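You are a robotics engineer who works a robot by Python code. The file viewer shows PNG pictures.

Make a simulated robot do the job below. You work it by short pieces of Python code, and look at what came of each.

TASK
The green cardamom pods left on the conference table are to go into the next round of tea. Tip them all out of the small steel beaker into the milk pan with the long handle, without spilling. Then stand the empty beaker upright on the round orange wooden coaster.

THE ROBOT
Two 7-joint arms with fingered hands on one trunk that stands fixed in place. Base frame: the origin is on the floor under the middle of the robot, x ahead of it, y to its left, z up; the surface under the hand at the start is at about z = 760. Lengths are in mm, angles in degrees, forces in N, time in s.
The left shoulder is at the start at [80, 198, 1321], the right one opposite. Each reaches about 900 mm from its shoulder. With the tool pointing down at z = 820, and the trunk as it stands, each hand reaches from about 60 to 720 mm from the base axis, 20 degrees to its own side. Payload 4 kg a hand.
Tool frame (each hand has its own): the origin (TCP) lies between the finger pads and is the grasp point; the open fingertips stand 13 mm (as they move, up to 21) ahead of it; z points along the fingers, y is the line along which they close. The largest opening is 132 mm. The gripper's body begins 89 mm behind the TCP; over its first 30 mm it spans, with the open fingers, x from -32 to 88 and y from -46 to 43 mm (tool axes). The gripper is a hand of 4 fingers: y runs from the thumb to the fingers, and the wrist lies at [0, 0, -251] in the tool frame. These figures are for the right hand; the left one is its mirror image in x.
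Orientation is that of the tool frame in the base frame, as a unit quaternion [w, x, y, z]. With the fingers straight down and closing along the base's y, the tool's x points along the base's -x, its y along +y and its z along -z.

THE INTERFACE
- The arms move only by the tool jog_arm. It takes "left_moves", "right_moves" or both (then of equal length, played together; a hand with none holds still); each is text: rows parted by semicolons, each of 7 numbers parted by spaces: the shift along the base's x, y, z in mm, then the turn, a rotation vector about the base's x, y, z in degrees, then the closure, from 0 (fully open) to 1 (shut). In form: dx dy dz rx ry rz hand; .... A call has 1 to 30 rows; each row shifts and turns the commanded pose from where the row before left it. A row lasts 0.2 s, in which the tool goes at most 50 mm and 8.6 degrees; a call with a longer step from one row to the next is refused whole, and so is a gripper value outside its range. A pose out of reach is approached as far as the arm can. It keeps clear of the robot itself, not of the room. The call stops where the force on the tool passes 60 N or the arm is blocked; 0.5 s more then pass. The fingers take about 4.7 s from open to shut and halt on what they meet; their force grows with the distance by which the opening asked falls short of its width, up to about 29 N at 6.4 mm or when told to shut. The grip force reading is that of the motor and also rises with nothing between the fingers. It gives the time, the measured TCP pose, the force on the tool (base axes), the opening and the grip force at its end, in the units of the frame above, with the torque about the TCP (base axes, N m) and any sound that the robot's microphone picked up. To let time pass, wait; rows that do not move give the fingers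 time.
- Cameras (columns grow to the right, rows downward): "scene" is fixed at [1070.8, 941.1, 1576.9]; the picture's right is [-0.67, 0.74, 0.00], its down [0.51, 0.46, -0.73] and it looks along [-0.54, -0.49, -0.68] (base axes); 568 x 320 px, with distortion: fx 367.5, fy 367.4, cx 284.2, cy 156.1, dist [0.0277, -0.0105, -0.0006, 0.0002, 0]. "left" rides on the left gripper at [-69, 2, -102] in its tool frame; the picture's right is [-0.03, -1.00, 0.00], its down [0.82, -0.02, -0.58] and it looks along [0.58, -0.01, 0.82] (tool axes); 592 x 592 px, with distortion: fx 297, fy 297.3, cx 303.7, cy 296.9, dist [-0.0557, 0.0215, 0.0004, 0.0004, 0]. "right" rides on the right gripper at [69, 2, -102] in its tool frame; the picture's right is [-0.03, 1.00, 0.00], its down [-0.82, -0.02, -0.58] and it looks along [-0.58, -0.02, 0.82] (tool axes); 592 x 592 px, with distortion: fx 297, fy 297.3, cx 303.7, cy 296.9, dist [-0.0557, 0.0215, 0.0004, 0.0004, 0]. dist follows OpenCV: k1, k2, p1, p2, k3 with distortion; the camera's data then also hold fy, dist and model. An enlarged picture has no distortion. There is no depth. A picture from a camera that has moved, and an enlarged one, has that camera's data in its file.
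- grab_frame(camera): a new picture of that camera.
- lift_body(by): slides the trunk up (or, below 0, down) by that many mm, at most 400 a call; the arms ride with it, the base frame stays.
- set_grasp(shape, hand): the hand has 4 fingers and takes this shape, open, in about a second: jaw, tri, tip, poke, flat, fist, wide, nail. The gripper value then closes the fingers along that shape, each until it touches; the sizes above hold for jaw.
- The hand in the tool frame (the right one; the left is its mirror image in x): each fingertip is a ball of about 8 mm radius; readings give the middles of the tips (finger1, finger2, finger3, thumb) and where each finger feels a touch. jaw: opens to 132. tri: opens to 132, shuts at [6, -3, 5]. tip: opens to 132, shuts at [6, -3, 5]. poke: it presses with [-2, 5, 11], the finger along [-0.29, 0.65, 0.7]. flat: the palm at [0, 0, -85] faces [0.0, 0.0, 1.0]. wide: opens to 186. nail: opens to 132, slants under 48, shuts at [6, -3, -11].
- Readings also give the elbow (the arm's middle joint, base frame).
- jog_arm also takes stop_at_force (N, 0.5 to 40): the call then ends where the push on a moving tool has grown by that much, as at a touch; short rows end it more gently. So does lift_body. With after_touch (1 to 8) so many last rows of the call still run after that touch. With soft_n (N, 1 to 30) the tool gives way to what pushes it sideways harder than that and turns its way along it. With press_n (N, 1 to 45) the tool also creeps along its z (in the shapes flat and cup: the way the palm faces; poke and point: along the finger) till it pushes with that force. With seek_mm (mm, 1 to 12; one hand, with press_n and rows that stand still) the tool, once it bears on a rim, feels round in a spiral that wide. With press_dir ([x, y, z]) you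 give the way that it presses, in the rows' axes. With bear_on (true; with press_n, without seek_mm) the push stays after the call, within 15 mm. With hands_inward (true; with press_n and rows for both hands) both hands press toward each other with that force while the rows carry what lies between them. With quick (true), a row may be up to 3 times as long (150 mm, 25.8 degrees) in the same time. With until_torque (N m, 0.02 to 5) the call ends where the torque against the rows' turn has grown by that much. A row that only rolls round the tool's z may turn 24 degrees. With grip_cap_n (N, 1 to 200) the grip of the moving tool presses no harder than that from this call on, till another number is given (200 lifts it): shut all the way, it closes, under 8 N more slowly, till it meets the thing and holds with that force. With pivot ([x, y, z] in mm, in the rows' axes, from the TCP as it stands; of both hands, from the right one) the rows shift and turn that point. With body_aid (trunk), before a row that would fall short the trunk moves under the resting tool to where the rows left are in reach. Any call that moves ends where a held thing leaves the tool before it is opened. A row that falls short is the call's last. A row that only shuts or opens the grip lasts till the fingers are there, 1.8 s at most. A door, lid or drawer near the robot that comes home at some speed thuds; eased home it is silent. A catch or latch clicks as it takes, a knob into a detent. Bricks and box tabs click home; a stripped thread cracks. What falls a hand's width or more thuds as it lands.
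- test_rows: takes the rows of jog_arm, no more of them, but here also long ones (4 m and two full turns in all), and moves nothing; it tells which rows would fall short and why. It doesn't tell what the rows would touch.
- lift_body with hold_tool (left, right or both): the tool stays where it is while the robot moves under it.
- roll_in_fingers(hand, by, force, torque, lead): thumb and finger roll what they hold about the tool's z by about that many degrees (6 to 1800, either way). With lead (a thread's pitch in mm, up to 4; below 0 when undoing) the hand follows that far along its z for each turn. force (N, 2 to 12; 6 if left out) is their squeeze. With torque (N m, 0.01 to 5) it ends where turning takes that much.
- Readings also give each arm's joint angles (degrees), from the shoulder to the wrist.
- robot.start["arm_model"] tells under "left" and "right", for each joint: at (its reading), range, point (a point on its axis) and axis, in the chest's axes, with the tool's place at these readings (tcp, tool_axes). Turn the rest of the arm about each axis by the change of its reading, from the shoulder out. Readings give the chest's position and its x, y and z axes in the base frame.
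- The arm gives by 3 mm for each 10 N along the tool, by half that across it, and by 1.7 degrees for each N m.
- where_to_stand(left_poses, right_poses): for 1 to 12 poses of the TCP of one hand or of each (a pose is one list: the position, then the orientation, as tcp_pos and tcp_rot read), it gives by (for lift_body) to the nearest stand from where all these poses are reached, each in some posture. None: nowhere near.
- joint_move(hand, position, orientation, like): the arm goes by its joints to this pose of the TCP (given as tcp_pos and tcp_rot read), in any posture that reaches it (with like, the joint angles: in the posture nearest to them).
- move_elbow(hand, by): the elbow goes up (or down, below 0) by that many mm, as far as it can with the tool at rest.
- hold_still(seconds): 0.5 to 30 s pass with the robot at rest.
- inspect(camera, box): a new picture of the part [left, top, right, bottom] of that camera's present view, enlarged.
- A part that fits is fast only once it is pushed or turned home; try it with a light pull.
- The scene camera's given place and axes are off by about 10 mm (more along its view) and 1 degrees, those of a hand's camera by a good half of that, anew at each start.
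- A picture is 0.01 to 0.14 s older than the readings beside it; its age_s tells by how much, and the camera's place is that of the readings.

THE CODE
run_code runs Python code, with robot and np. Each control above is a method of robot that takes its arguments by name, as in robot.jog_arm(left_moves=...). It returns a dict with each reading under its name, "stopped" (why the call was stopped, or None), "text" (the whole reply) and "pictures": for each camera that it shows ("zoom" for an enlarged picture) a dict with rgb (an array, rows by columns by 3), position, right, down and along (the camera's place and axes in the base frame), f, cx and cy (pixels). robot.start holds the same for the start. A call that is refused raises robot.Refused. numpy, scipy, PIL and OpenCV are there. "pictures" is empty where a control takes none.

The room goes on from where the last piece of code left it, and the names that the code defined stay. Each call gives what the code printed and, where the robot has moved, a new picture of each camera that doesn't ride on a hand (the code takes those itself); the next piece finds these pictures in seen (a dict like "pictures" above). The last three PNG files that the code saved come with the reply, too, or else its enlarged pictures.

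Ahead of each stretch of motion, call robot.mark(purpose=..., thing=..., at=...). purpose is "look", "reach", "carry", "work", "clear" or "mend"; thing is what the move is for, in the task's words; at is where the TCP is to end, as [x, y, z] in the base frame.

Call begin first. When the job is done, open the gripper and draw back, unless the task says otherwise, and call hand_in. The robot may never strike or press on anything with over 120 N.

Request:
begin()

```text
The code runs in /workdir/runs/start0.
time_s: 0.0
left_tcp_pos: [451.9, 482.4, 1089.7]
left_tcp_rot: [0.0, 0.0, 1.0, 0.001]
left_force: [-0.4, 0.0, 0.0]
left_torque: [-0.02, 0.01, -0.03]
left_opening: 132.0
left_grip_force: 0.1
left_shape: jaw
left_fingertips: [[-18.1, 74.0, 4.5], [18.1, 74.2, 5.4], [18.1, -73.3, 4.5], [-18.5, -73.5, 4.8]]
left_joint angles: [37.4, 8.3, 95.9, 14.1, 74.2, -164.0, 126.8]
left_elbow: [219.5, 303.8, 1230.9]
right_tcp_pos: [636.5, 7.2, 1067.9]
right_tcp_rot: [-0.001, 0.0, 1.0, 0.0]
right_force: [0.1, -0.5, 0.5]
right_torque: [-0.03, -0.01, 0.01]
right_opening: 131.8
right_grip_force: 0.0
right_shape: jaw
right_fingertips: [[17.1, 73.5, 5.1], [-18.0, 74.2, 5.1], [-17.1, -74.2, 4.8], [18.0, -73.8, 4.6]]
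right_joint angles: [-20.3, 51.5, 23.9, 42.9, 105.4, 164.3, 35.6]
right_elbow: [362.2, -93.0, 1210.9]
trunk travel left (down, up): [-730.0, 110.0]
chest position: [4.5, 0.3, 1321.0]
chest axes: [[1.0, 0.0, -0.003], [0.0, 1.0, -0.0015], [0.003, 0.0015, 1.0]]
at 0 s; pictures: scene
```

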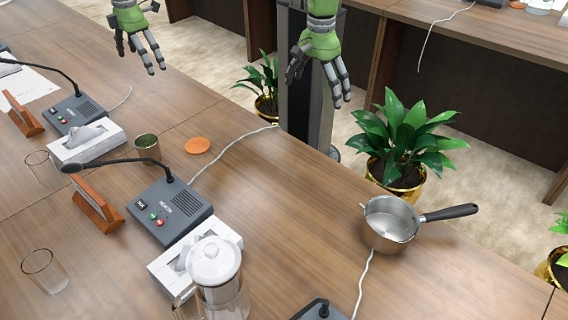

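```python
from PIL import Image
import json
print(robot.start.keys())
print({k:v for k,v in robot.start['pictures']['scene'].items() if k!='rgb'})
print(robot.start['arm_model'])
def sv(p,n,s=1):
    im=Image.fromarray(np.array(p['rgb']).astype(np.uint8))
    if s!=1: im=im.resize((int(im.width*s),int(im.height*s)),Image.LANCZOS)
    im.save(n)
def info(p): return {k:v for k,v in p.items() if k!='rgb'}
r=robot.grab_frame(camera='left');L0=r['pictures']['left'];sv(L0,'l.png');print(info(L0))
r=robot.grab_frame(camera='right');R0=r['pictures']['right'];sv(R0,'r.png');print(info(R0))
sv(robot.start['pictures']['scene'],'s.png',2.5)
```

```text
dict_keys(['stopped', 'text', 'time_s', 'left_tcp_pos', 'left_tcp_rot', 'left_force', 'left_torque', 'left_opening', 'left_grip_force', 'left_shape', 'left_fingertips', 'left_joint angles', 'left_elbow', 'right_tcp_pos', 'right_tcp_rot', 'right_force', 'right_torque', 'right_opening', 'right_grip_force', 'right_shape', 'right_fingertips', 'right_joint angles', 'right_elbow', 'trunk travel left (down, up)', 'chest position', 'chest axes', 'pictures', 'arm_model'])
{'position': array([1070.8,  941.1, 1576.9]), 'right': array([-0.6689,  0.7433,  0.    ]), 'down': array([ 0.5084,  0.4574, -0.7296]), 'along': array([-0.5423, -0.488 , -0.6839]), 'f': 367.5, 'cx': 284.2, 'cy': 156.1, 'fy': 367.4, 'dist': array([ 0.0277, -0.0105, -0.0006,  0.0002,  0.    ]), 'model': 'radial', 'age_s': 0.098}
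{'left': {'at': [37.42, 8.35, 95.91, 14.08, 74.25, -164.02, 126.78], 'range': [[-107.0, 107.0], [-66.0, 124.0], [-26.0, 95.0], [2.0, 147.0], [-164.0, 164.0], [-164.0, 164.0], [-172.0, 172.0]], 'point': [[75.8, 195.4, 100.7], [76.1, 195.6, 0.7], [95.9, 210.6, -165.4], [217.9, 304.0, -88.6], [299.7, 366.6, -73.7], [444.5, 477.4, 25.4], [444.9, 477.8, -44.6]], 'axis': [[-0.003, -0.0015, 1.0], [0.6076, -0.7942, 0.0006], [0.6076, -0.7942, 0.0006], [0.6076, -0.7942, 0.0006], [-0.6976, -0.5341, -0.4775], [-0.5225, -0.6953, 0.4936], [-0.0059, -0.0051, 1.0]], 'slides': [False, False, False, False, False, False, False], 'tcp': [445.9, 478.7, -225.9], 'tool_axes': [[-1.0, 0.0016, -0.0059], [0.0016, 1.0, 0.0051], [0.0059, 0.0051, -1.0]]}, 'right': {'at': [-20.26, 51.45, 23.92, 42.9, 105.37, 164.34, 35.64], 'range': [[-107.0, 107.0], [-66.0, 124.0], [-26.0, 95.0], [2.0, 147.0], [-164.0, 164.0], [-164.0, 164.0], [-172.0, 172.0]], 'point': [[75.8, -199.6, 100.1], [76.1, -199.5, 0.1], [199.6, -153.8, -104.1], [360.6, -94.4, -111.1], [457.2, -58.7, -96.2], [628.3, 4.4, 2.6], [628.7, 4.6, -67.4]], 'axis': [[0.003, 0.0015, -1.0], [0.3464, -0.9381, -0.0004], [0.3464, -0.9381, -0.0004], [0.3464, -0.9381, -0.0004], [0.8247, 0.3043, 0.4766], [0.7063, 0.5056, -0.4955], [0.005, 0.0022, -1.0]], 'slides': [False, False, False, False, False, False, False], 'tcp': [629.6, 5.0, -248.7], 'tool_axes': [[-1.0, 0.0, -0.005], [0.0, 1.0, 0.0022], [0.005, 0.0022, -1.0]]}}
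{'position': array([ 521.1,  483.1, 1192.3]), 'right': array([ 0.024 , -0.9997, -0.0026]), 'down': array([-0.8161, -0.0211,  0.5776]), 'along': array([-0.5775, -0.0117, -0.8163]), 'f': 297.0, 'cx': 303.7, 'cy': 296.9, 'fy': 297.3, 'dist': array([-0.0557,  0.0215,  0.0004,  0.0004,  0.    ]), 'model': 'radial', 'age_s': 0.112}
{'position': array([ 567.3,   11.7, 1170.6]), 'right': array([ 2.490e-02,  9.997e-01, -4.000e-04]), 'down': array([ 0.816 , -0.0201,  0.5778]), 'along': array([ 0.5776, -0.0148, -0.8162]), 'f': 297.0, 'cx': 303.7, 'cy': 296.9, 'fy': 297.3, 'dist': array([-0.0557,  0.0215,  0.0004,  0.0004,  0.    ]), 'model': 'radial', 'age_s': 0.108}
at 0 s; pictures: l.png, r.png, s.png
```

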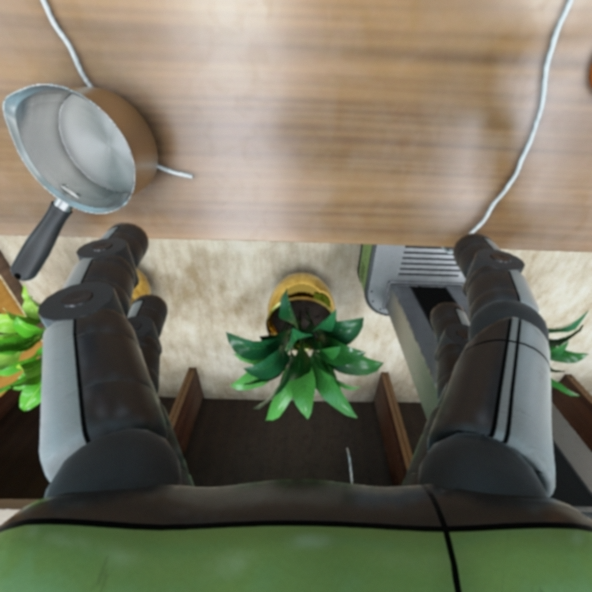

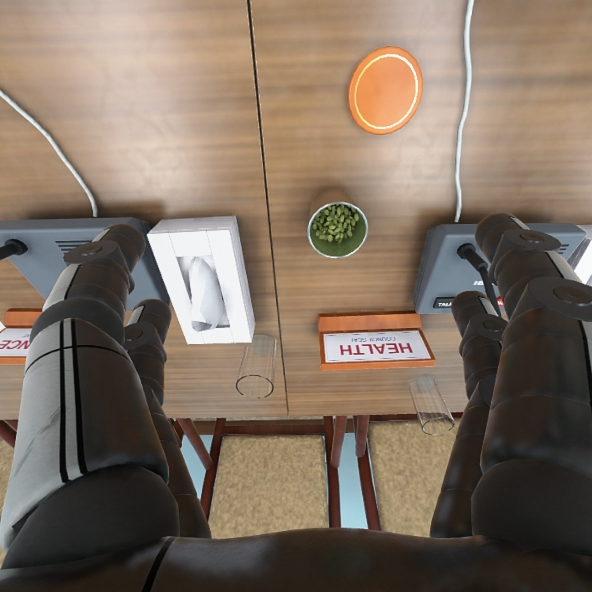

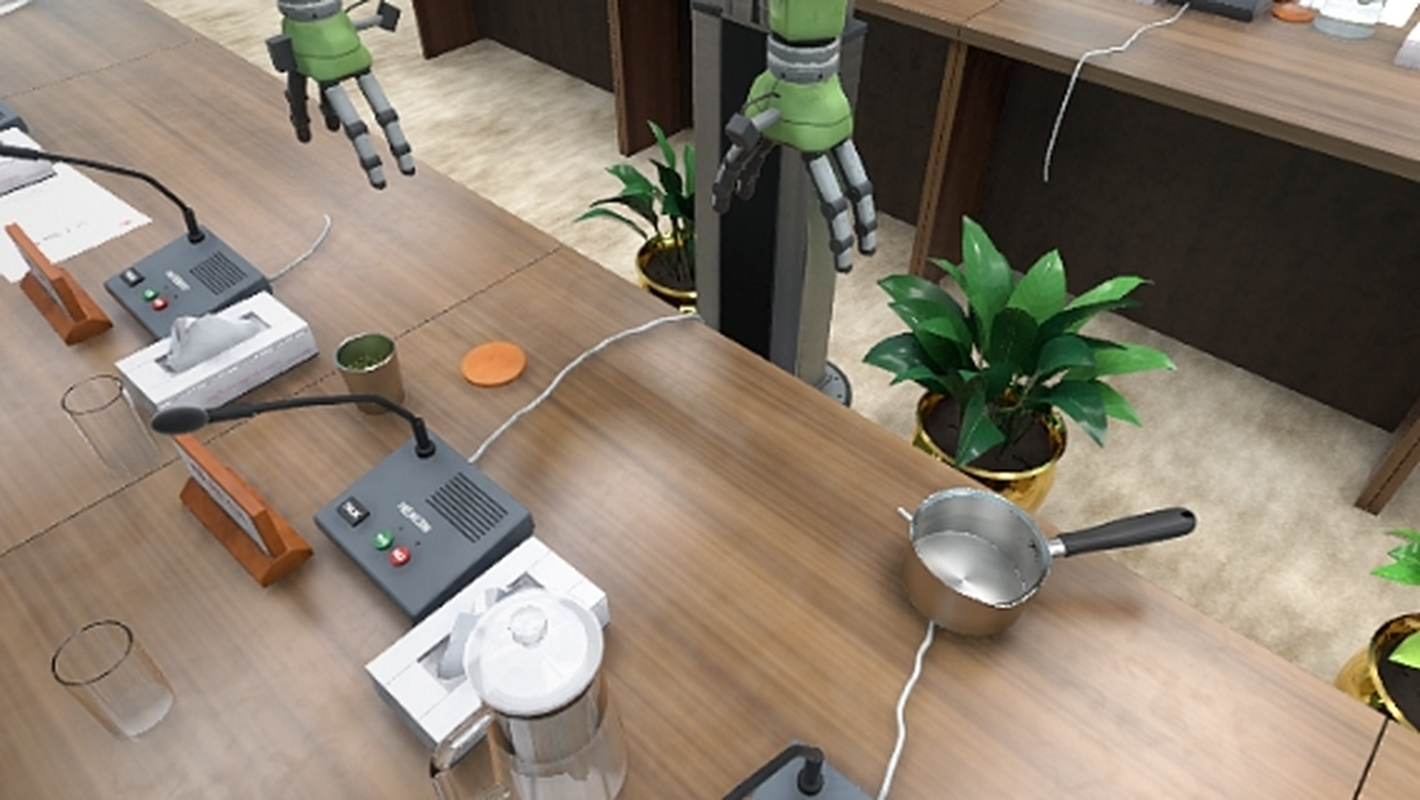

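```python
import cv2
S0=robot.start['pictures']['scene']
def ray(p,u,v):
    f=p['f'];fy=p.get('fy',f)
    K=np.array([[f,0,p['cx']],[0,fy,p['cy']],[0,0,1.]])
    d=p.get('dist',None)
    d=np.zeros(5) if d is None else np.array(d,float)
    x,y=cv2.undistortPoints(np.array([[[u,v]]],float),K,d)[0,0]
    w=x*np.array(p['right'])+y*np.array(p['down'])+np.array(p['along'])
    return np.array(p['position'],float),w/np.linalg.norm(w)
def atz(p,u,v,z):
    o,w=ray(p,u,v);return o+w*(z-o[2])/w[2]
def proj(p,P):
    P=np.atleast_2d(np.array(P,float))-np.array(p['position'])
    Rm=np.array([p['right'],p['down'],p['along']])
    c=P@Rm.T
    f=p['f'];fy=p.get('fy',f)
    K=np.array([[f,0,p['cx']],[0,fy,p['cy']],[0,0,1.]])
    d=p.get('dist',None)
    d=np.zeros(5) if d is None else np.array(d,float)
    return cv2.projectPoints(c,np.zeros(3),np.zeros(3),K,d)[0][:,0]
def tri(*rs):
    A=np.zeros((3,3));b=np.zeros(3)
    for o,w in rs:
        M=np.eye(3)-np.outer(w,w);A+=M;b+=M@o
    P=np.linalg.solve(A,b)
    return P,[np.linalg.norm(np.cross(P-o,w)) for o,w in rs]
Zs1=robot.inspect(camera='scene',box=[120,115,220,175])['pictures']['zoom'];sv(Zs1,'a.png');print(info(Zs1),Zs1['rgb'].shape)
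Zr1=robot.inspect(camera='right',box=[288,170,388,270])['pictures']['zoom'];sv(Zr1,'b.png');print(info(Zr1),Zr1['rgb'].shape)
Zs2=robot.inspect(camera='scene',box=[345,180,495,265])['pictures']['zoom'];sv(Zs2,'c.png');print(info(Zs2),Zs2['rgb'].shape)
```

```text
{'position': array([1070.8,  941.1, 1576.9]), 'right': array([-0.6689,  0.7433,  0.    ]), 'down': array([ 0.5084,  0.4574, -0.7296]), 'along': array([-0.5423, -0.488 , -0.6839]), 'f': 1953.9, 'cx': 888.8, 'cy': 218.3, 'age_s': 0.098} (319, 568, 3)
{'position': array([ 567.3,   11.7, 1170.6]), 'right': array([ 2.490e-02,  9.997e-01, -4.000e-04]), 'down': array([ 0.816 , -0.0201,  0.5778]), 'along': array([ 0.5776, -0.0148, -0.8162]), 'f': 1728.1, 'cx': 93.6, 'cy': 748.2, 'age_s': 0.108} (592, 592, 3)
{'position': array([1070.8,  941.1, 1576.9]), 'right': array([-0.6689,  0.7433,  0.    ]), 'down': array([ 0.5084,  0.4574, -0.7296]), 'along': array([-0.5423, -0.488 , -0.6839]), 'f': 1381.5, 'cx': -223.1, 'cy': -89.5, 'age_s': 0.098} (319, 568, 3)
at 0 s; pictures: a.png, b.png, c.png
```

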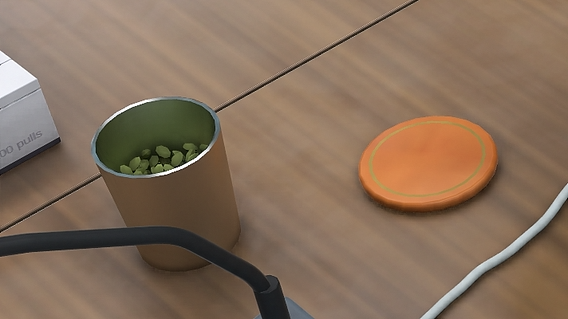

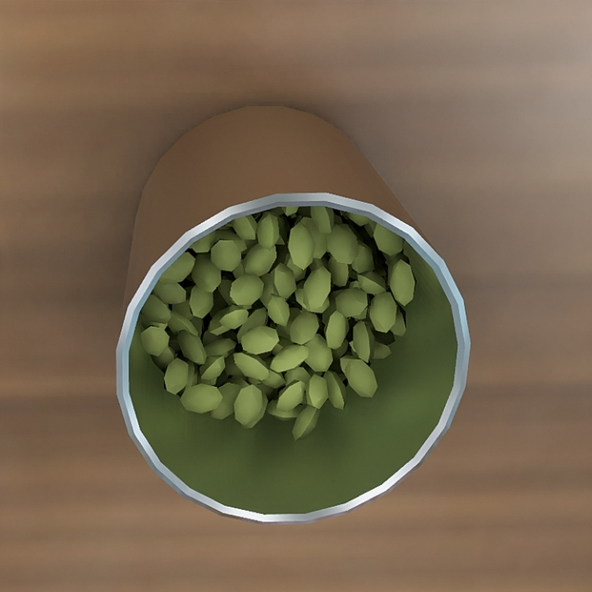

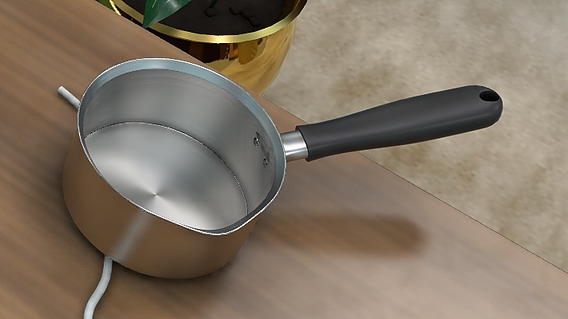

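```python
from scipy.optimize import least_squares
print('beaker rim',tri(ray(Zs1,156,137),ray(Zr1,293,357)))
print('coaster',tri(ray(Zs1,428,159),ray(R0,386,90)))
Zl1=robot.inspect(camera='left',box=[0,60,200,260])['pictures']['zoom'];sv(Zl1,'a.png');print(info(Zl1))
Zr2=robot.inspect(camera='right',box=[330,35,440,145])['pictures']['zoom'];sv(Zr2,'b.png')
def circ(p,pts,z):
    P=np.array([atz(p,u,v,z)[:2] for u,v in pts])
    s=least_squares(lambda q:np.linalg.norm(P-q[:2],axis=1)-q[2],[*P.mean(0),30])
    return np.round(s.x,1),np.round(np.std(s.fun),2)
bp_r=[(116,375),(122,328),(154,262),(228,208),(320,192),(400,218),(455,280),(470,345),(452,410),(400,478),(320,517),(270,523),(205,509),(145,456)]
bp_s=[(91,147),(100,126),(128,106),(165,96),(197,99),(217,114),(220,133),(205,155),(175,172),(135,178),(103,168)]
for z in (820,830,840,850,860): print(z,circ(Zr1,bp_r,z),circ(Zs1,bp_s,z))
```

```text
beaker rim (array([712.04194092,  47.6441574 , 831.42909103]), [np.float64(3.312591958981814), np.float64(3.3125919589820665)])
coaster (array([571.78270722, 104.84756023, 758.26185175]), [np.float64(4.411436630496274), np.float64(4.411436630496279)])
{'position': array([ 521.1,  483.1, 1192.3]), 'right': array([ 0.024 , -0.9997, -0.0026]), 'down': array([-0.8161, -0.0211,  0.5776]), 'along': array([-0.5775, -0.0117, -0.8163]), 'f': 833.0, 'cx': 885.0, 'cy': 692.9, 'age_s': 0.112}
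820 (array([715.9,  50.3,  37.7]), np.float64(0.34)) (array([708. ,  30.4,  37.2]), np.float64(0.22))
830 (array([711.7,  49.2,  36.6]), np.float64(0.33)) (array([712.8,  42.4,  36.7]), np.float64(0.22))
840 (array([707.4,  48.1,  35.5]), np.float64(0.32)) (array([717.6,  54.5,  36.3]), np.float64(0.21))
850 (array([703.2,  47. ,  34.4]), np.float64(0.31)) (array([722.4,  66.5,  35.8]), np.float64(0.21))
860 (array([699. ,  45.9,  33.4]), np.float64(0.3)) (array([727.2,  78.5,  35.3]), np.float64(0.21))
at 0 s; pictures: a.png, b.png
```

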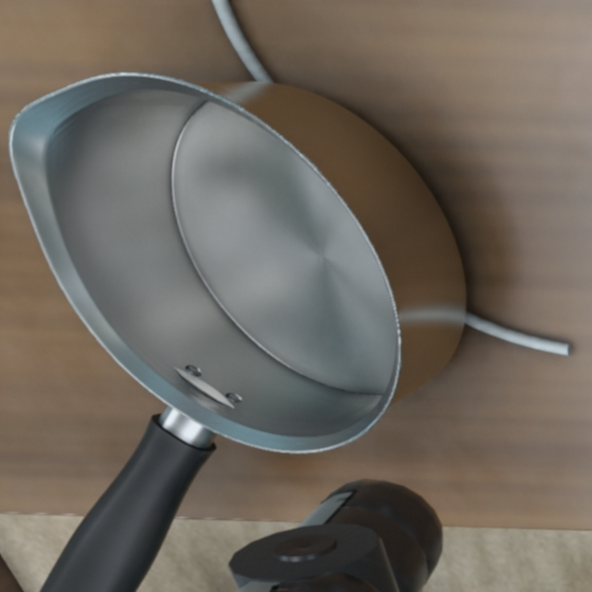

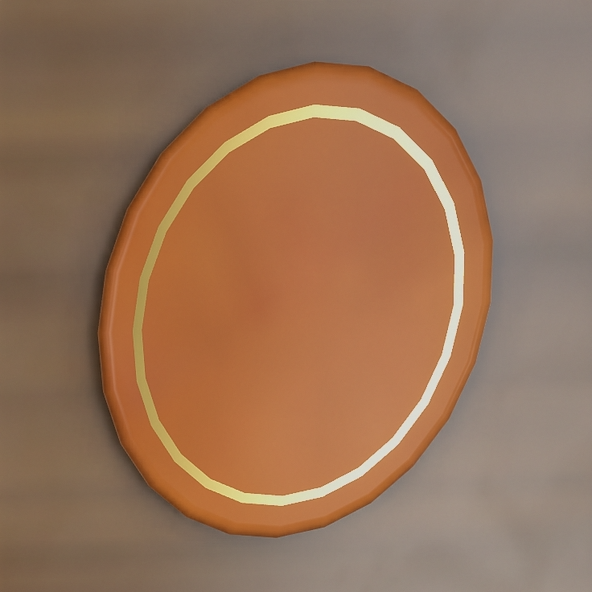

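```python
pl=[(123,72),(180,80),(240,108),(300,150),(350,210),(385,275),(400,345),(390,405),(355,440),(300,453),(240,442),(160,400),(100,343)]
ps=[(78,120),(85,92),(110,68),(150,58),(200,66),(245,90),(275,125),(286,165),(275,195),(150,211),(110,182),(85,150)]
for z in (810,820,830,840,850,860): print(z,circ(Zl1,pl,z),circ(Zs2,ps,z))
print('pan bottom ctr',tri(ray(Zl1,323,258),ray(Zs2,156,195)))
print('cable end',tri(ray(Zl1,570,349),ray(Zs2,60,89)))
print('spout',tri(ray(Zl1,13,125),ray(Zs2,219,234)))
print('handle root',tri(ray(Zl1,186,433),ray(Zs2,303,143)))
cr=[(316,110),(395,135),(448,205),(459,270),(440,372),(370,468),(280,500),(210,483),(150,400),(138,330),(165,228),(230,145)]
cs=[(371,165),(385,140),(425,123),(465,128),(486,150),(470,180),(425,195),(390,190)]
for z in (750,760,765,770): print(z,circ(Zr2,cr,z),circ(Zs1,cs,z))
# beaker base
br=[(141,195),(160,160),(195,128),(245,106),(290,108),(335,127)]
for z in (750,755,760): print(z,circ(Zr1,br,z), circ(Zs1,[(142,260),(160,269),(185,271),(207,265),(235,244),(241,228)],z))
Zs3=robot.inspect(camera='scene',box=[20,100,240,260])['pictures']['zoom'];sv(Zs3,'a.png',2)
Zr3=robot.inspect(camera='right',box=[380,190,592,402])['pictures']['zoom'];sv(Zr3,'b.png')
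Zs4=robot.inspect(camera='scene',box=[130,190,360,320])['pictures']['zoom'];sv(Zs4,'c.png',2)
```

```text
810 (array([452. , 758.7,  70.1]), np.float64(1.23)) (array([445.3, 753.4,  69.9]), np.float64(1.4))
820 (array([453.8, 751.5,  68.3]), np.float64(1.2)) (array([453.5, 755.8,  69. ]), np.float64(1.38))
830 (array([455.6, 744.3,  66.4]), np.float64(1.17)) (array([461.6, 758.3,  68. ]), np.float64(1.37))
840 (array([457.4, 737.1,  64.6]), np.float64(1.14)) (array([469.8, 760.7,  67.1]), np.float64(1.35))
850 (array([459.2, 729.9,  62.8]), np.float64(1.11)) (array([477.9, 763.2,  66.2]), np.float64(1.33))
860 (array([461. , 722.7,  60.9]), np.float64(1.07)) (array([486.1, 765.6,  65.3]), np.float64(1.31))
pan bottom ctr (array([453.82028887, 752.09011034, 747.50670444]), [np.float64(0.6018132758825057), np.float64(0.6018132758823973)])
cable end (array([413.63373408, 643.9976263 , 742.25197151]), [np.float64(1.027961952678341), np.float64(1.027961952678371)])
spout (array([505.08001028, 812.7467057 , 815.13459408]), [np.float64(2.0978001069097956), np.float64(2.0978001069098715)])
handle root (array([383.14577489, 816.80802279, 795.55933688]), [np.float64(1.1879778516803678), np.float64(1.1879778516804385)])
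750 (array([571.6, 109.2,  36.4]), np.float64(0.29)) (array([570.3,  94.6,  35.8]), np.float64(0.49))
760 (array([571.5, 106.8,  35.6]), np.float64(0.28)) (array([576.3, 104.9,  35.4]), np.float64(0.48))
765 (array([571.4, 105.7,  35.1]), np.float64(0.28)) (array([579.3, 110. ,  35.2]), np.float64(0.48))
770 (array([571.4, 104.5,  34.7]), np.float64(0.28)) (array([582.4, 115.1,  34.9]), np.float64(0.48))
750 (array([710.8,  48.7,  30.7]), np.float64(0.16)) (array([713.7,  42.6,  31. ]), np.float64(0.2))
755 (array([709.1,  48.2,  30.3]), np.float64(0.16)) (array([715.8,  48. ,  30.8]), np.float64(0.2))
760 (array([707.4,  47.8,  29.9]), np.float64(0.16)) (array([718. ,  53.5,  30.7]), np.float64(0.2))
at 0 s; pictures: a.png, b.png, c.png
```

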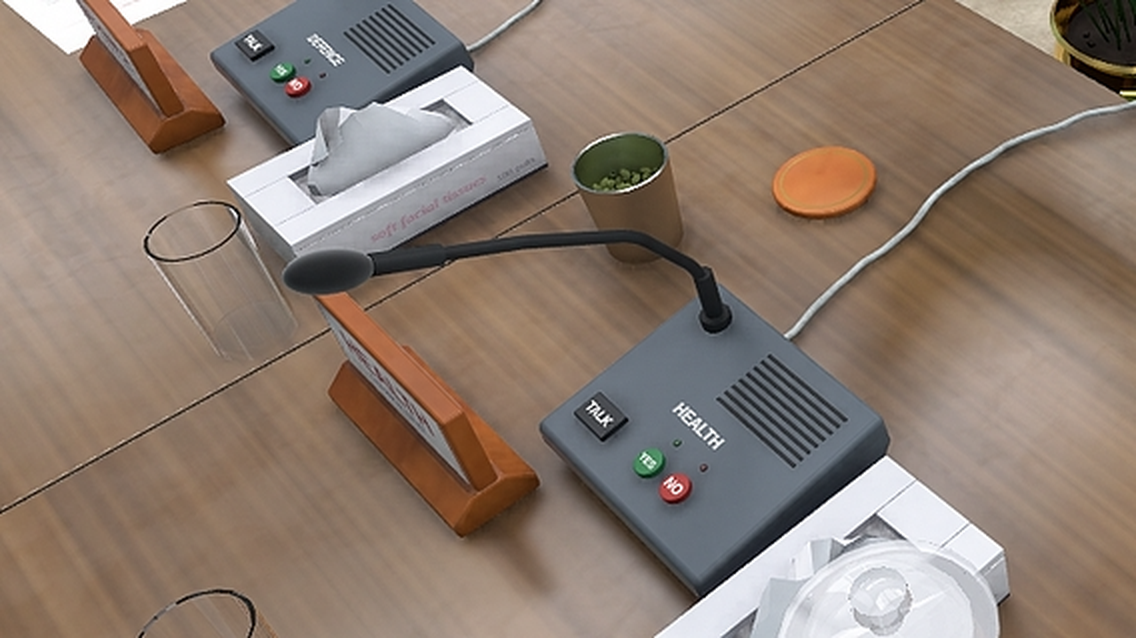

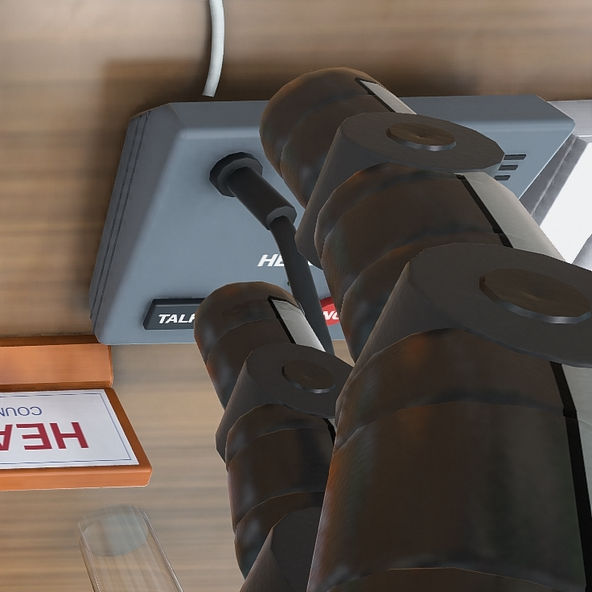

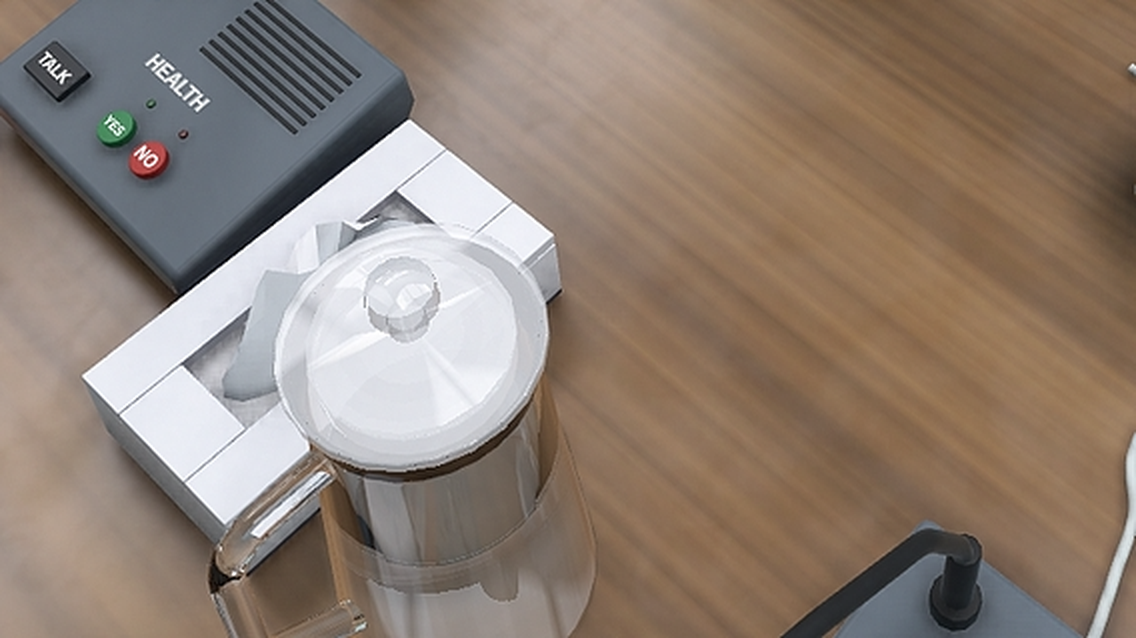

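```python
from scipy.spatial.transform import Rotation as Rot, Slerp
for n,(u,v,z) in dict(mic_corner=(428,231,755),mic_c2=(413,300,755),tissue=(236,216,800),tissue2=(252,342,800),plate=(319,316,755),plate2=(420,314,755)).items(): print(n,atz(R0,u,v,z).round())
print('goose base',tri(ray(Zr3,236,175),ray(Zs3,716/2,318/2)),tri(ray(Zr3,283,215),ray(Zs3,702/2,272/2)))
print('edge',atz(L0,200,239,750),atz(L0,560,250,750),atz(S0,280,128,750),atz(S0,555,286,750))
print('jug',atz(Zs4,480/2,560/2,750),'mic3',atz(Zs4,955/2,605/2,795))
def Rq(q): return Rot.from_quat([q[1],q[2],q[3],q[0]])
def qR(R): q=R.as_quat(); return [q[3],q[0],q[1],q[2]]
Rdown=Rq([0,0,1,0])
def ori(az,pitch,roll=0): return Rot.from_euler('z',az,degrees=True)*Rot.from_euler('y',-(90-pitch),degrees=True)*Rdown*Rot.from_euler('z',roll,degrees=True)
def rows(poses,g):
    out=[]
    for i in range(1,len(poses)):
        d=poses[i][0]-poses[i-1][0]; rv=(poses[i][1]*poses[i-1][1].inv()).as_rotvec(degrees=True)
        gg=g[i-1] if hasattr(g,'__len__') else g
        out.append(' '.join('%.3f'%x for x in [*d,*rv,gg]))
    return '; '.join(out)
P0=(np.array(robot.start['left_tcp_pos']),Rq(robot.start['left_tcp_rot']))
B=np.array([711,48,795.])
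for az in (-10,-25,-40):
  for pit in (20,30):
    Rg=ori(az,pit); zt=Rg.apply([0,0,1])
    r=robot.test_rows(left_moves=rows([P0,(B-110*zt,Rg),(B,Rg)],0))
    print(az,pit,r['text'])
print(r.keys())
```

```text
mic_corner [745. 193. 755.]
mic_c2 [873. 194. 755.]
tissue [700. -79. 800.]
tissue2 [922. -86. 800.]
plate [904.  31. 755.]
plate2 [904. 213. 755.]
goose base (array([752.47777187, 224.29041805, 814.06641884]), [np.float64(3.0753137354591744), np.float64(3.075313735459127)]) (array([750.9863439 , 223.84490217, 859.02770128]), [np.float64(4.157939166578866), np.float64(4.1579391665788314)])
edge [318.48642381 647.2330318  750.        ] [316.10545004  48.04007416 750.        ] [315.76048326 241.43484315 750.        ] [ 321.16742983 1127.93876404  750.        ]
jug [871.76314929 586.09716238 750.        ] mic3 [758.12908191 773.6046344  795.        ]
-10 20 every row is in reach
left fingertips at the last pose, as now bent (base frame): [[734.0, 117.0, 813.0], [722.0, 119.0, 779.0], [696.0, -26.0, 778.0], [708.0, -28.0, 812.0]]
-10 30 every row is in reach
left fingertips at the last pose, as now bent (base frame): [[736.0, 117.0, 810.0], [718.0, 120.0, 779.0], [693.0, -26.0, 779.0], [711.0, -29.0, 810.0]]
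-25 20 every row is in reach
left fingertips at the last pose, as now bent (base frame): [[751.0, 109.0, 813.0], [740.0, 114.0, 779.0], [678.0, -20.0, 778.0], [689.0, -25.0, 812.0]]
-25 30 every row is in reach
left fingertips at the last pose, as now bent (base frame): [[754.0, 108.0, 810.0], [737.0, 115.0, 779.0], [675.0, -19.0, 779.0], [691.0, -26.0, 810.0]]
-40 20 every row is in reach
left fingertips at the last pose, as now bent (base frame): [[766.0, 96.0, 813.0], [757.0, 104.0, 779.0], [662.0, -9.0, 778.0], [671.0, -17.0, 812.0]]
-40 30 every row is in reach
left fingertips at the last pose, as now bent (base frame): [[768.0, 94.0, 810.0], [754.0, 106.0, 779.0], [659.0, -7.0, 779.0], [673.0, -19.0, 810.0]]
dict_keys(['stopped', 'text', 'every row is in reach', 'left fingertips at the last pose, as now bent (base frame)', 'pictures'])
at 0 s; pictures: scene
```

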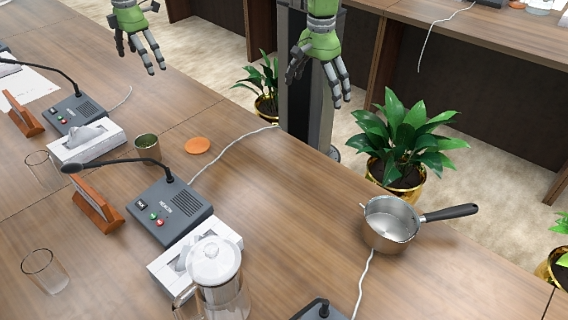

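```python
AM=robot.start['arm_model']['left']
CH=np.array(robot.start['chest position']);CA=np.array(robot.start['chest axes']).T
def fk(q,ch=None):
    ch=CH if ch is None else ch
    pts=np.array(AM['point']+[AM['tcp']],float);ax=np.array(AM['axis'],float);T=np.array(AM['tool_axes'],float)
    for i in range(7):
        R=Rot.from_rotvec(ax[i]/np.linalg.norm(ax[i])*np.radians(q[i]-AM['at'][i]))
        pts[i+1:]=R.apply(pts[i+1:]-pts[i])+pts[i]
        if i<6: ax[i+1:]=R.apply(ax[i+1:])
        T=R.apply(T)
    return pts@CA.T+ch,Rot.from_matrix(CA@T.T)
rg=np.array(AM['range'])+[-1,1.5]
def ik(p,R,q0,ch=None):
    def f(q):
        pts,Rt=fk(q,ch)
        return np.r_[pts[-1]-p,4*(Rt*R.inv()).as_rotvec(degrees=True),0.05*(q-q0)]
    s=least_squares(f,np.clip(q0,rg[:,0]+.01,rg[:,1]-.01),bounds=(rg[:,0],rg[:,1]),max_nfev=30)
    return s.x,np.linalg.norm(s.fun[:6])
def lin(a,b,n):
    sl=Slerp([0,1],Rot.concatenate([a[1],b[1]]))
    return [(a[0]+(b[0]-a[0])*t,sl(t)) for t in np.linspace(0,1,n+1)[1:]]
PAN=np.array([453,753,820.])
Rg=ori(-20,25);zt=Rg.apply([0,0,1])
base=[P0,(B-110*zt,Rg),(B,Rg),(B+[-10,5,80],Rg),(np.array([600,380,900.]),ori(20,25))]
for az in (35,55):
  for s in (1,-1):
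    Rp=ori(az,25); 
    up=Rp.inv().apply([0,0,1])
    d=ori(az,10,s*90).apply(up);d[2]=0;d/=np.linalg.norm(d)
    ps_=base+[(PAN-d*90+[0,0,80],Rp),(PAN-d*75+[0,0,85],ori(az,18,s*60)),(PAN-d*60+[0,0,90],ori(az,12,s*90)),(PAN-d*20+[0,0,105],ori(az,5,s*145))]
    print(az,s,d.round(2),robot.test_rows(left_moves=rows(ps_,0))['text'])
    q=np.array(AM['at'])
    for i in range(1,len(ps_)):
        for p,R in lin(ps_[i-1],ps_[i],6): q,e=ik(p,R,q)
        if i>4 or (az==35 and s==1): print('  ',i,q.round(),round(e,1),fk(q)[0][3].round(),fk(q)[0][5].round())
```

```text
35 1 [ 0.18 -0.98  0.  ] every row is in reach
left fingertips at the last pose, as now bent (base frame): [[495.0, 717.0, 954.0], [486.0, 735.0, 984.0], [410.0, 830.0, 899.0], [420.0, 812.0, 870.0]]
   1 [ -6. -20.  36.  69.  39. -28.  61.] 0.1 [ 105.  193. 1011.] [403. 160. 948.]
   2 [-10.  12.  14.  48.  50. -15.  44.] 0.1 [ 218.  173. 1021.] [497. 126. 901.]
   3 [ -9.  -4.  36.  55.  31. -29.  70.] 0.0 [ 188.  179. 1031.] [487. 131. 981.]
   4 [ 19. -27.  48.  72.   7. -32. 100.] 0.0 [  96.  201. 1027.] [ 386.  302. 1006.]
   5 [ 72.  38.   9.  33.  74. -44.  27.] 0.1 [ 159.  432. 1098.] [ 250.  711. 1006.]
   6 [ 72.  36.  -1.  45.  84. -42. -41.] 0.0 [ 151.  410. 1069.] [244. 690. 983.]
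   7 [ 71.  34.  -5.  50.  95. -41. -81.] 0.0 [ 147.  393. 1053.] [241. 671. 962.]
   8 [  69.   27.   -7.   62.  103.  -40. -142.] 0.0 [ 139.  351. 1025.] [244. 629. 947.]
35 -1 [-0.86  0.51  0.  ] every row is in reach
left fingertips at the last pose, as now bent (base frame): [[498.0, 700.0, 870.0], [512.0, 685.0, 899.0], [449.0, 788.0, 984.0], [435.0, 804.0, 954.0]]
   5 [ 55.   9.  30.  50.  47. -36.  57.] 0.0 [ 171.  326. 1047.] [ 344.  577. 1006.]
   6 [ 58.   6.  34.  45.  66. -29.  94.] 0.0 [ 162.  324. 1048.] [322. 578. 983.]
   7 [ 60.   7.  30.  45.  86. -29. 104.] 0.0 [ 155.  325. 1041.] [303. 582. 962.]
   8 [ 65.   7.  32.  39. 110. -36. 139.] 0.0 [ 144.  335. 1047.] [265. 599. 947.]
55 1 [ 0.51 -0.86  0.  ] every row is in reach
left fingertips at the last pose, as now bent (base frame): [[504.0, 734.0, 954.0], [489.0, 748.0, 984.0], [386.0, 812.0, 899.0], [401.0, 798.0, 870.0]]
   5 [ 66.  16.  28.  43.  33. -28.  68.] 0.0 [ 156.  367. 1062.] [ 277.  644. 1006.]
   6 [ 65.  17.  14.  56.  38. -21.   1.] 0.1 [ 151.  347. 1035.] [278. 622. 983.]
   7 [ 64.  20.   1.  64.  50. -14. -45.] 0.1 [ 148.  333. 1020.] [282. 603. 962.]
   8 [  59.   22.  -11.   75.   79.   -5. -132.] 0.6 [ 146.  306. 1006.] [299. 565. 948.]
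55 -1 [-0.98  0.18  0.  ] left hand would fall short: row 6, 7 (row 6: joint 7 at its end (1 is at the shoulder); short by 1.0 mm and 3.0 degrees; another posture of the arm reaches the last pose; with body_aid the robot looks for a place from which the rows are in reach)
left fingertips at the last pose, as now bent (base frame): [[513.0, 719.0, 870.0], [531.0, 709.0, 899.0], [436.0, 785.0, 984.0], [418.0, 795.0, 954.0]]
   5 [ 47.  14.  29.  43. -12. -26. 118.] 0.0 [ 205.  329. 1061.] [ 411.  550. 1006.]
   6 [ 49.  22.  -0.  67. -12. -21. 173.] 2.6 [ 186.  317. 1024.] [387. 546. 984.]
   7 [ 50.   5.  56.   9.  28.  11. 148.] 0.0 [ 195.  332. 1103.] [371. 541. 962.]
   8 [ 55.  13.   7.  65.  61.   1. 173.] 0.2 [ 155.  300. 1011.] [329. 544. 947.]
at 0 s; pictures: scene
```

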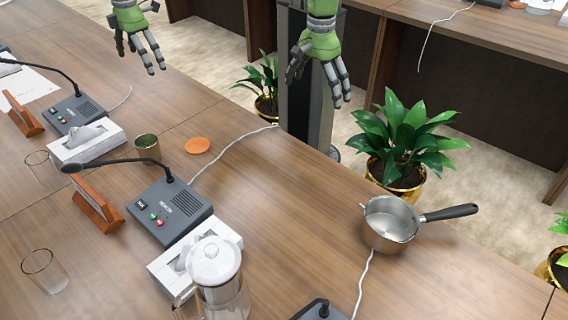

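```python
def ease(t): return 0.5-0.5*np.cos(np.pi*t)
def bez(ps,t):
    ps=[np.array(p,float) for p in ps]
    while len(ps)>1: ps=[a+(b-a)*t for a,b in zip(ps,ps[1:])]
    return ps[0]
def steps(poses):
    return max(np.linalg.norm(b[0]-a[0]) for a,b in zip(poses,poses[1:])),max(np.degrees((b[1]*a[1].inv()).magnitude()) for a,b in zip(poses,poses[1:]))
Rg=ori(-20,25);zt=Rg.apply([0,0,1]);PRE=B-90*zt
sl=Slerp([0,1],Rot.concatenate([P0[1],Rg]))
N=20
path=[(bez([P0[0],PRE-110*zt+[0,20,0],PRE],ease(t)),sl(ease(t))) for t in np.linspace(0,1,N+1)]
print(steps(path))
t=robot.test_rows(left_moves=rows(path,0));print(t['text'])
if 'every row is in reach' in t['text'] and steps(path)[0]<50:
    robot.mark(purpose='reach',thing='small steel beaker',at=B.tolist())
    r=robot.jog_arm(left_moves=rows(path,0));print(r['text']);CMD=path[-1]
    L1=robot.grab_frame(camera='left')['pictures']['left'];sv(L1,'a.png',1.5)
    R1=robot.grab_frame(camera='right')['pictures']['right'];sv(R1,'b.png',1.5)
```

```text
(np.float64(46.13944644858111), np.float64(5.295531511070108))
every row is in reach
left fingertips at the last pose, as now bent (base frame): [[670.0, 140.0, 849.0], [656.0, 145.0, 817.0], [605.0, 6.0, 816.0], [620.0, 0.0, 849.0]]
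time_s: 5.1
left_tcp_pos: [634.4, 74.3, 834.1]
left_tcp_rot: [0.529, 0.146, 0.831, -0.093]
left_force: [-0.1, 0.0, 0.1]
left_torque: [0.01, 0.01, -0.01]
left_opening: 132.0
left_grip_force: 0.0
left_shape: jaw
left_fingertips: [[-18.1, 74.0, 4.5], [18.1, 74.2, 5.4], [18.1, -73.3, 4.5], [-18.5, -73.5, 4.8]]
left_joint angles: [-7.8, -15.2, 32.9, 66.3, 36.7, -25.5, 62.8]
left_elbow: [120.2, 189.3, 1008.1]
right_tcp_pos: [636.9, 6.8, 1067.9]
right_tcp_rot: [-0.001, 0.0, 1.0, -0.001]
right_force: [0.8, 0.7, -0.9]
right_torque: [-0.01, 0.01, 0.02]
right_opening: 131.8
right_grip_force: 0.0
right_shape: jaw
right_fingertips: [[17.1, 73.5, 5.1], [-18.0, 74.2, 5.1], [-17.1, -74.2, 4.8], [18.0, -73.8, 4.6]]
right_joint angles: [-20.3, 52.0, 23.2, 42.9, 105.6, 164.1, 35.9]
right_elbow: [364.2, -90.7, 1207.8]
left joints allow a turn about the tool's z of: [240.0, -190.0]
trunk travel left (down, up): [-730.0, 110.0]
chest position: [3.0, 0.8, 1321.2]
chest axes: [[1.0, 0.0, -0.0027], [0.0, 1.0, -0.0006], [0.0027, 0.0006, 1.0]]
at 5 s; pictures: scene, a.png, b.png
```

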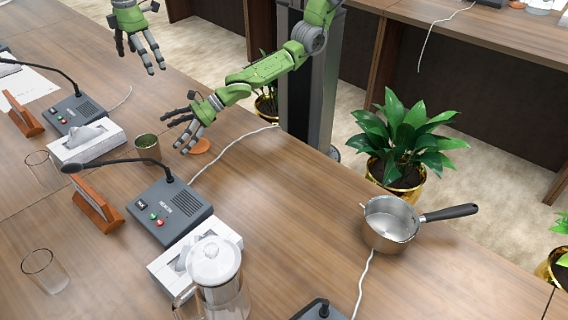

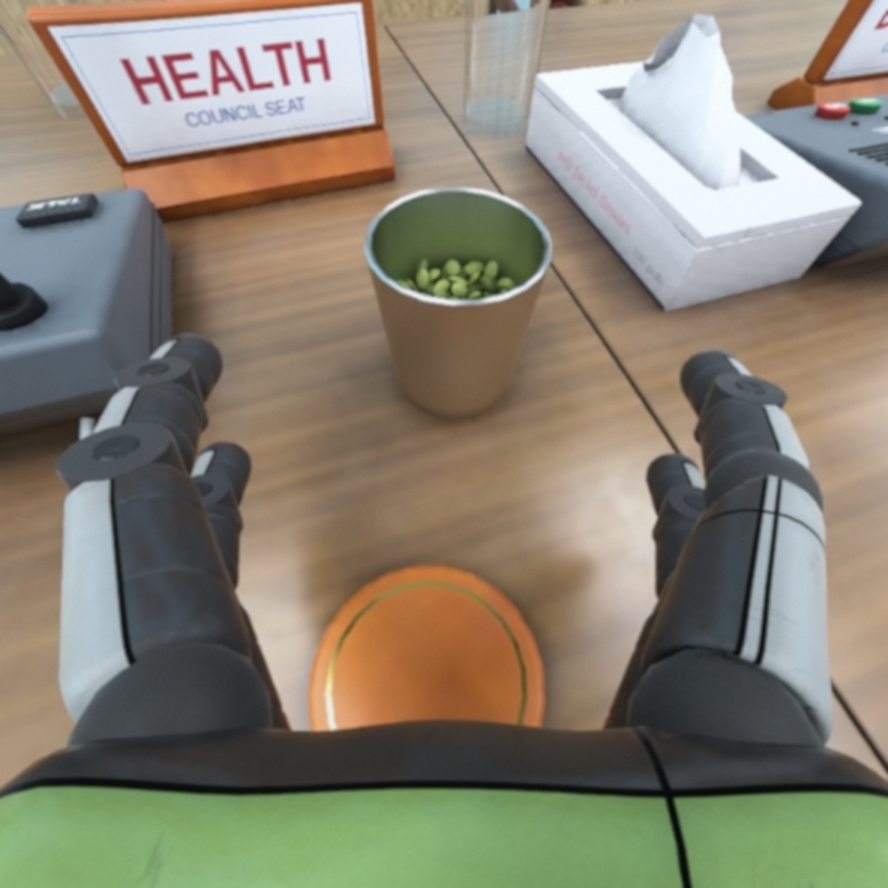

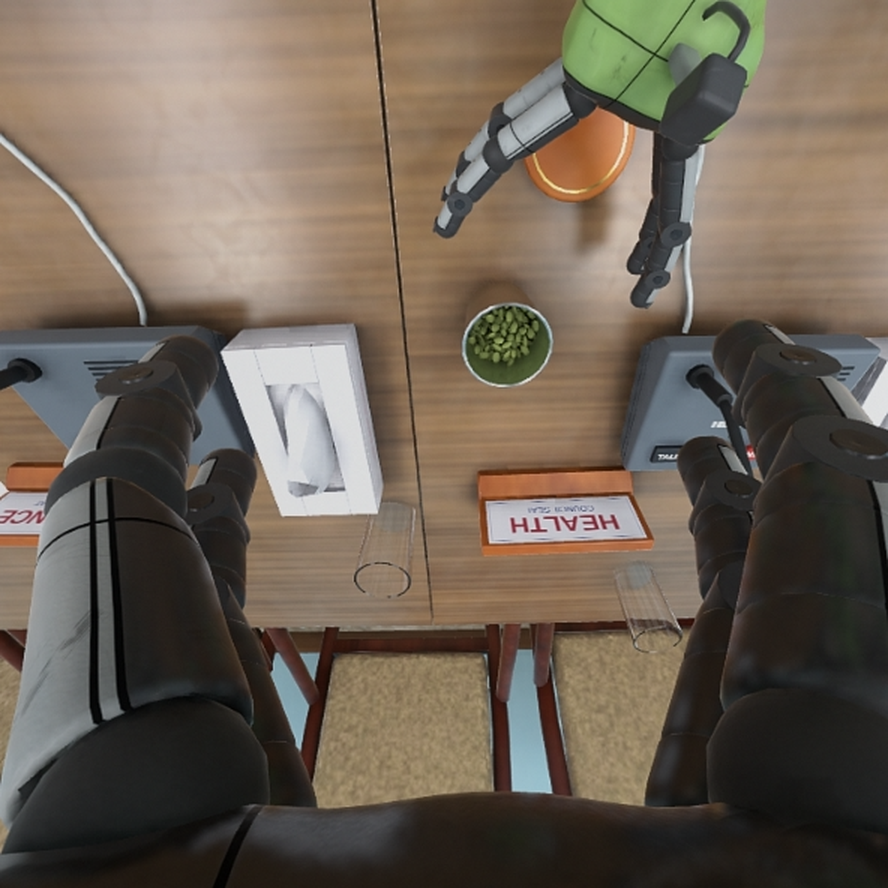

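```python
Zl2=robot.inspect(camera='left',box=[220,115,390,285])['pictures']['zoom'];sv(Zl2,'a.png',1.5)
f=lambda L:[((u+.5)/1.5-.5,(v+.5)/1.5-.5) for u,v in L]
rim=f([(365,246),(378,215),(415,193),(460,187),(505,195),(540,220),(552,250),(540,279),(505,299),(460,305),(415,297),(378,275)])
for z in (820,825,830,835,840): print(z,circ(L1,rim,z),circ(Zr1,bp_r,z))
co=f([(330,715),(330,680),(345,635),(380,598),(428,583),(475,596),(510,635),(525,680),(524,715)])
for z in (745,750,755,760,765): print(z,circ(L1,co,z),circ(Zr2,cr,z))
Rn=Rq(r['left_tcp_rot']);Pn=np.array(r['left_tcp_pos'])
tips=Rn.apply(np.array(r['left_fingertips']))+Pn
print(tips);print((proj(R1,tips)+.5)*1.5);print((proj(L1,tips)+.5)*1.5)
Zs5=robot.inspect(camera='scene',box=[120,90,240,170])['pictures']['zoom']
im=np.array(Zs5['rgb']).astype(np.uint8).copy()
for u,v in proj(Zs5,tips): cv2.circle(im,(int(u),int(v)),10,(255,0,0),1)
Image.fromarray(im).resize((im.shape[1]*2,im.shape[0]*2)).save('b.png')
Zr5=robot.inspect(camera='right',box=[270,90,460,280])['pictures']['zoom']
im=np.array(Zr5['rgb']).astype(np.uint8).copy()
for u,v in proj(Zr5,tips): cv2.circle(im,(int(u),int(v)),22,(255,0,0),1)
Image.fromarray(im).save('c.png')
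```

```text
820 (array([733.6,  37. ,  39.9]), np.float64(0.29)) (array([715.9,  50.3,  37.7]), np.float64(0.34))
825 (array([726.9,  39.5,  38.3]), np.float64(0.28)) (array([713.8,  49.8,  37.1]), np.float64(0.34))
830 (array([720.3,  42. ,  36.6]), np.float64(0.27)) (array([711.7,  49.2,  36.6]), np.float64(0.33))
835 (array([713.7,  44.5,  34.9]), np.float64(0.25)) (array([709.6,  48.7,  36. ]), np.float64(0.33))
840 (array([707. ,  47. ,  33.2]), np.float64(0.24)) (array([707.4,  48.1,  35.5]), np.float64(0.32))
745 (array([581.6, 101.7,  38.2]), np.float64(0.27)) (array([571.6, 110.3,  36.9]), np.float64(0.29))
750 (array([581.4, 101.6,  37.2]), np.float64(0.26)) (array([571.6, 109.2,  36.4]), np.float64(0.29))
755 (array([581.2, 101.5,  36.2]), np.float64(0.25)) (array([571.5, 108. ,  36. ]), np.float64(0.29))
760 (array([581.1, 101.4,  35.3]), np.float64(0.25)) (array([571.5, 106.8,  35.6]), np.float64(0.28))
765 (array([580.9, 101.2,  34.3]), np.float64(0.24)) (array([571.4, 105.7,  35.1]), np.float64(0.28))
[[670.66304376 139.86655228 848.5871971 ]
 [657.09355217 144.99676589 815.40829106]
 [606.04116559   6.61122648 815.80364926]
 [620.79189527   1.05262609 848.83708589]]
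[[636.49824559 302.83997557]
 [632.21358181 272.01753997]
 [451.55409717 202.11057709]
 [443.40179049 232.77445394]]
[[175.99336082 363.35782737]
 [215.19244666 469.15384058]
 [685.76031685 480.18057376]
 [729.1007963  374.05789461]]
at 5 s; pictures: a.png, b.png, c.png
```

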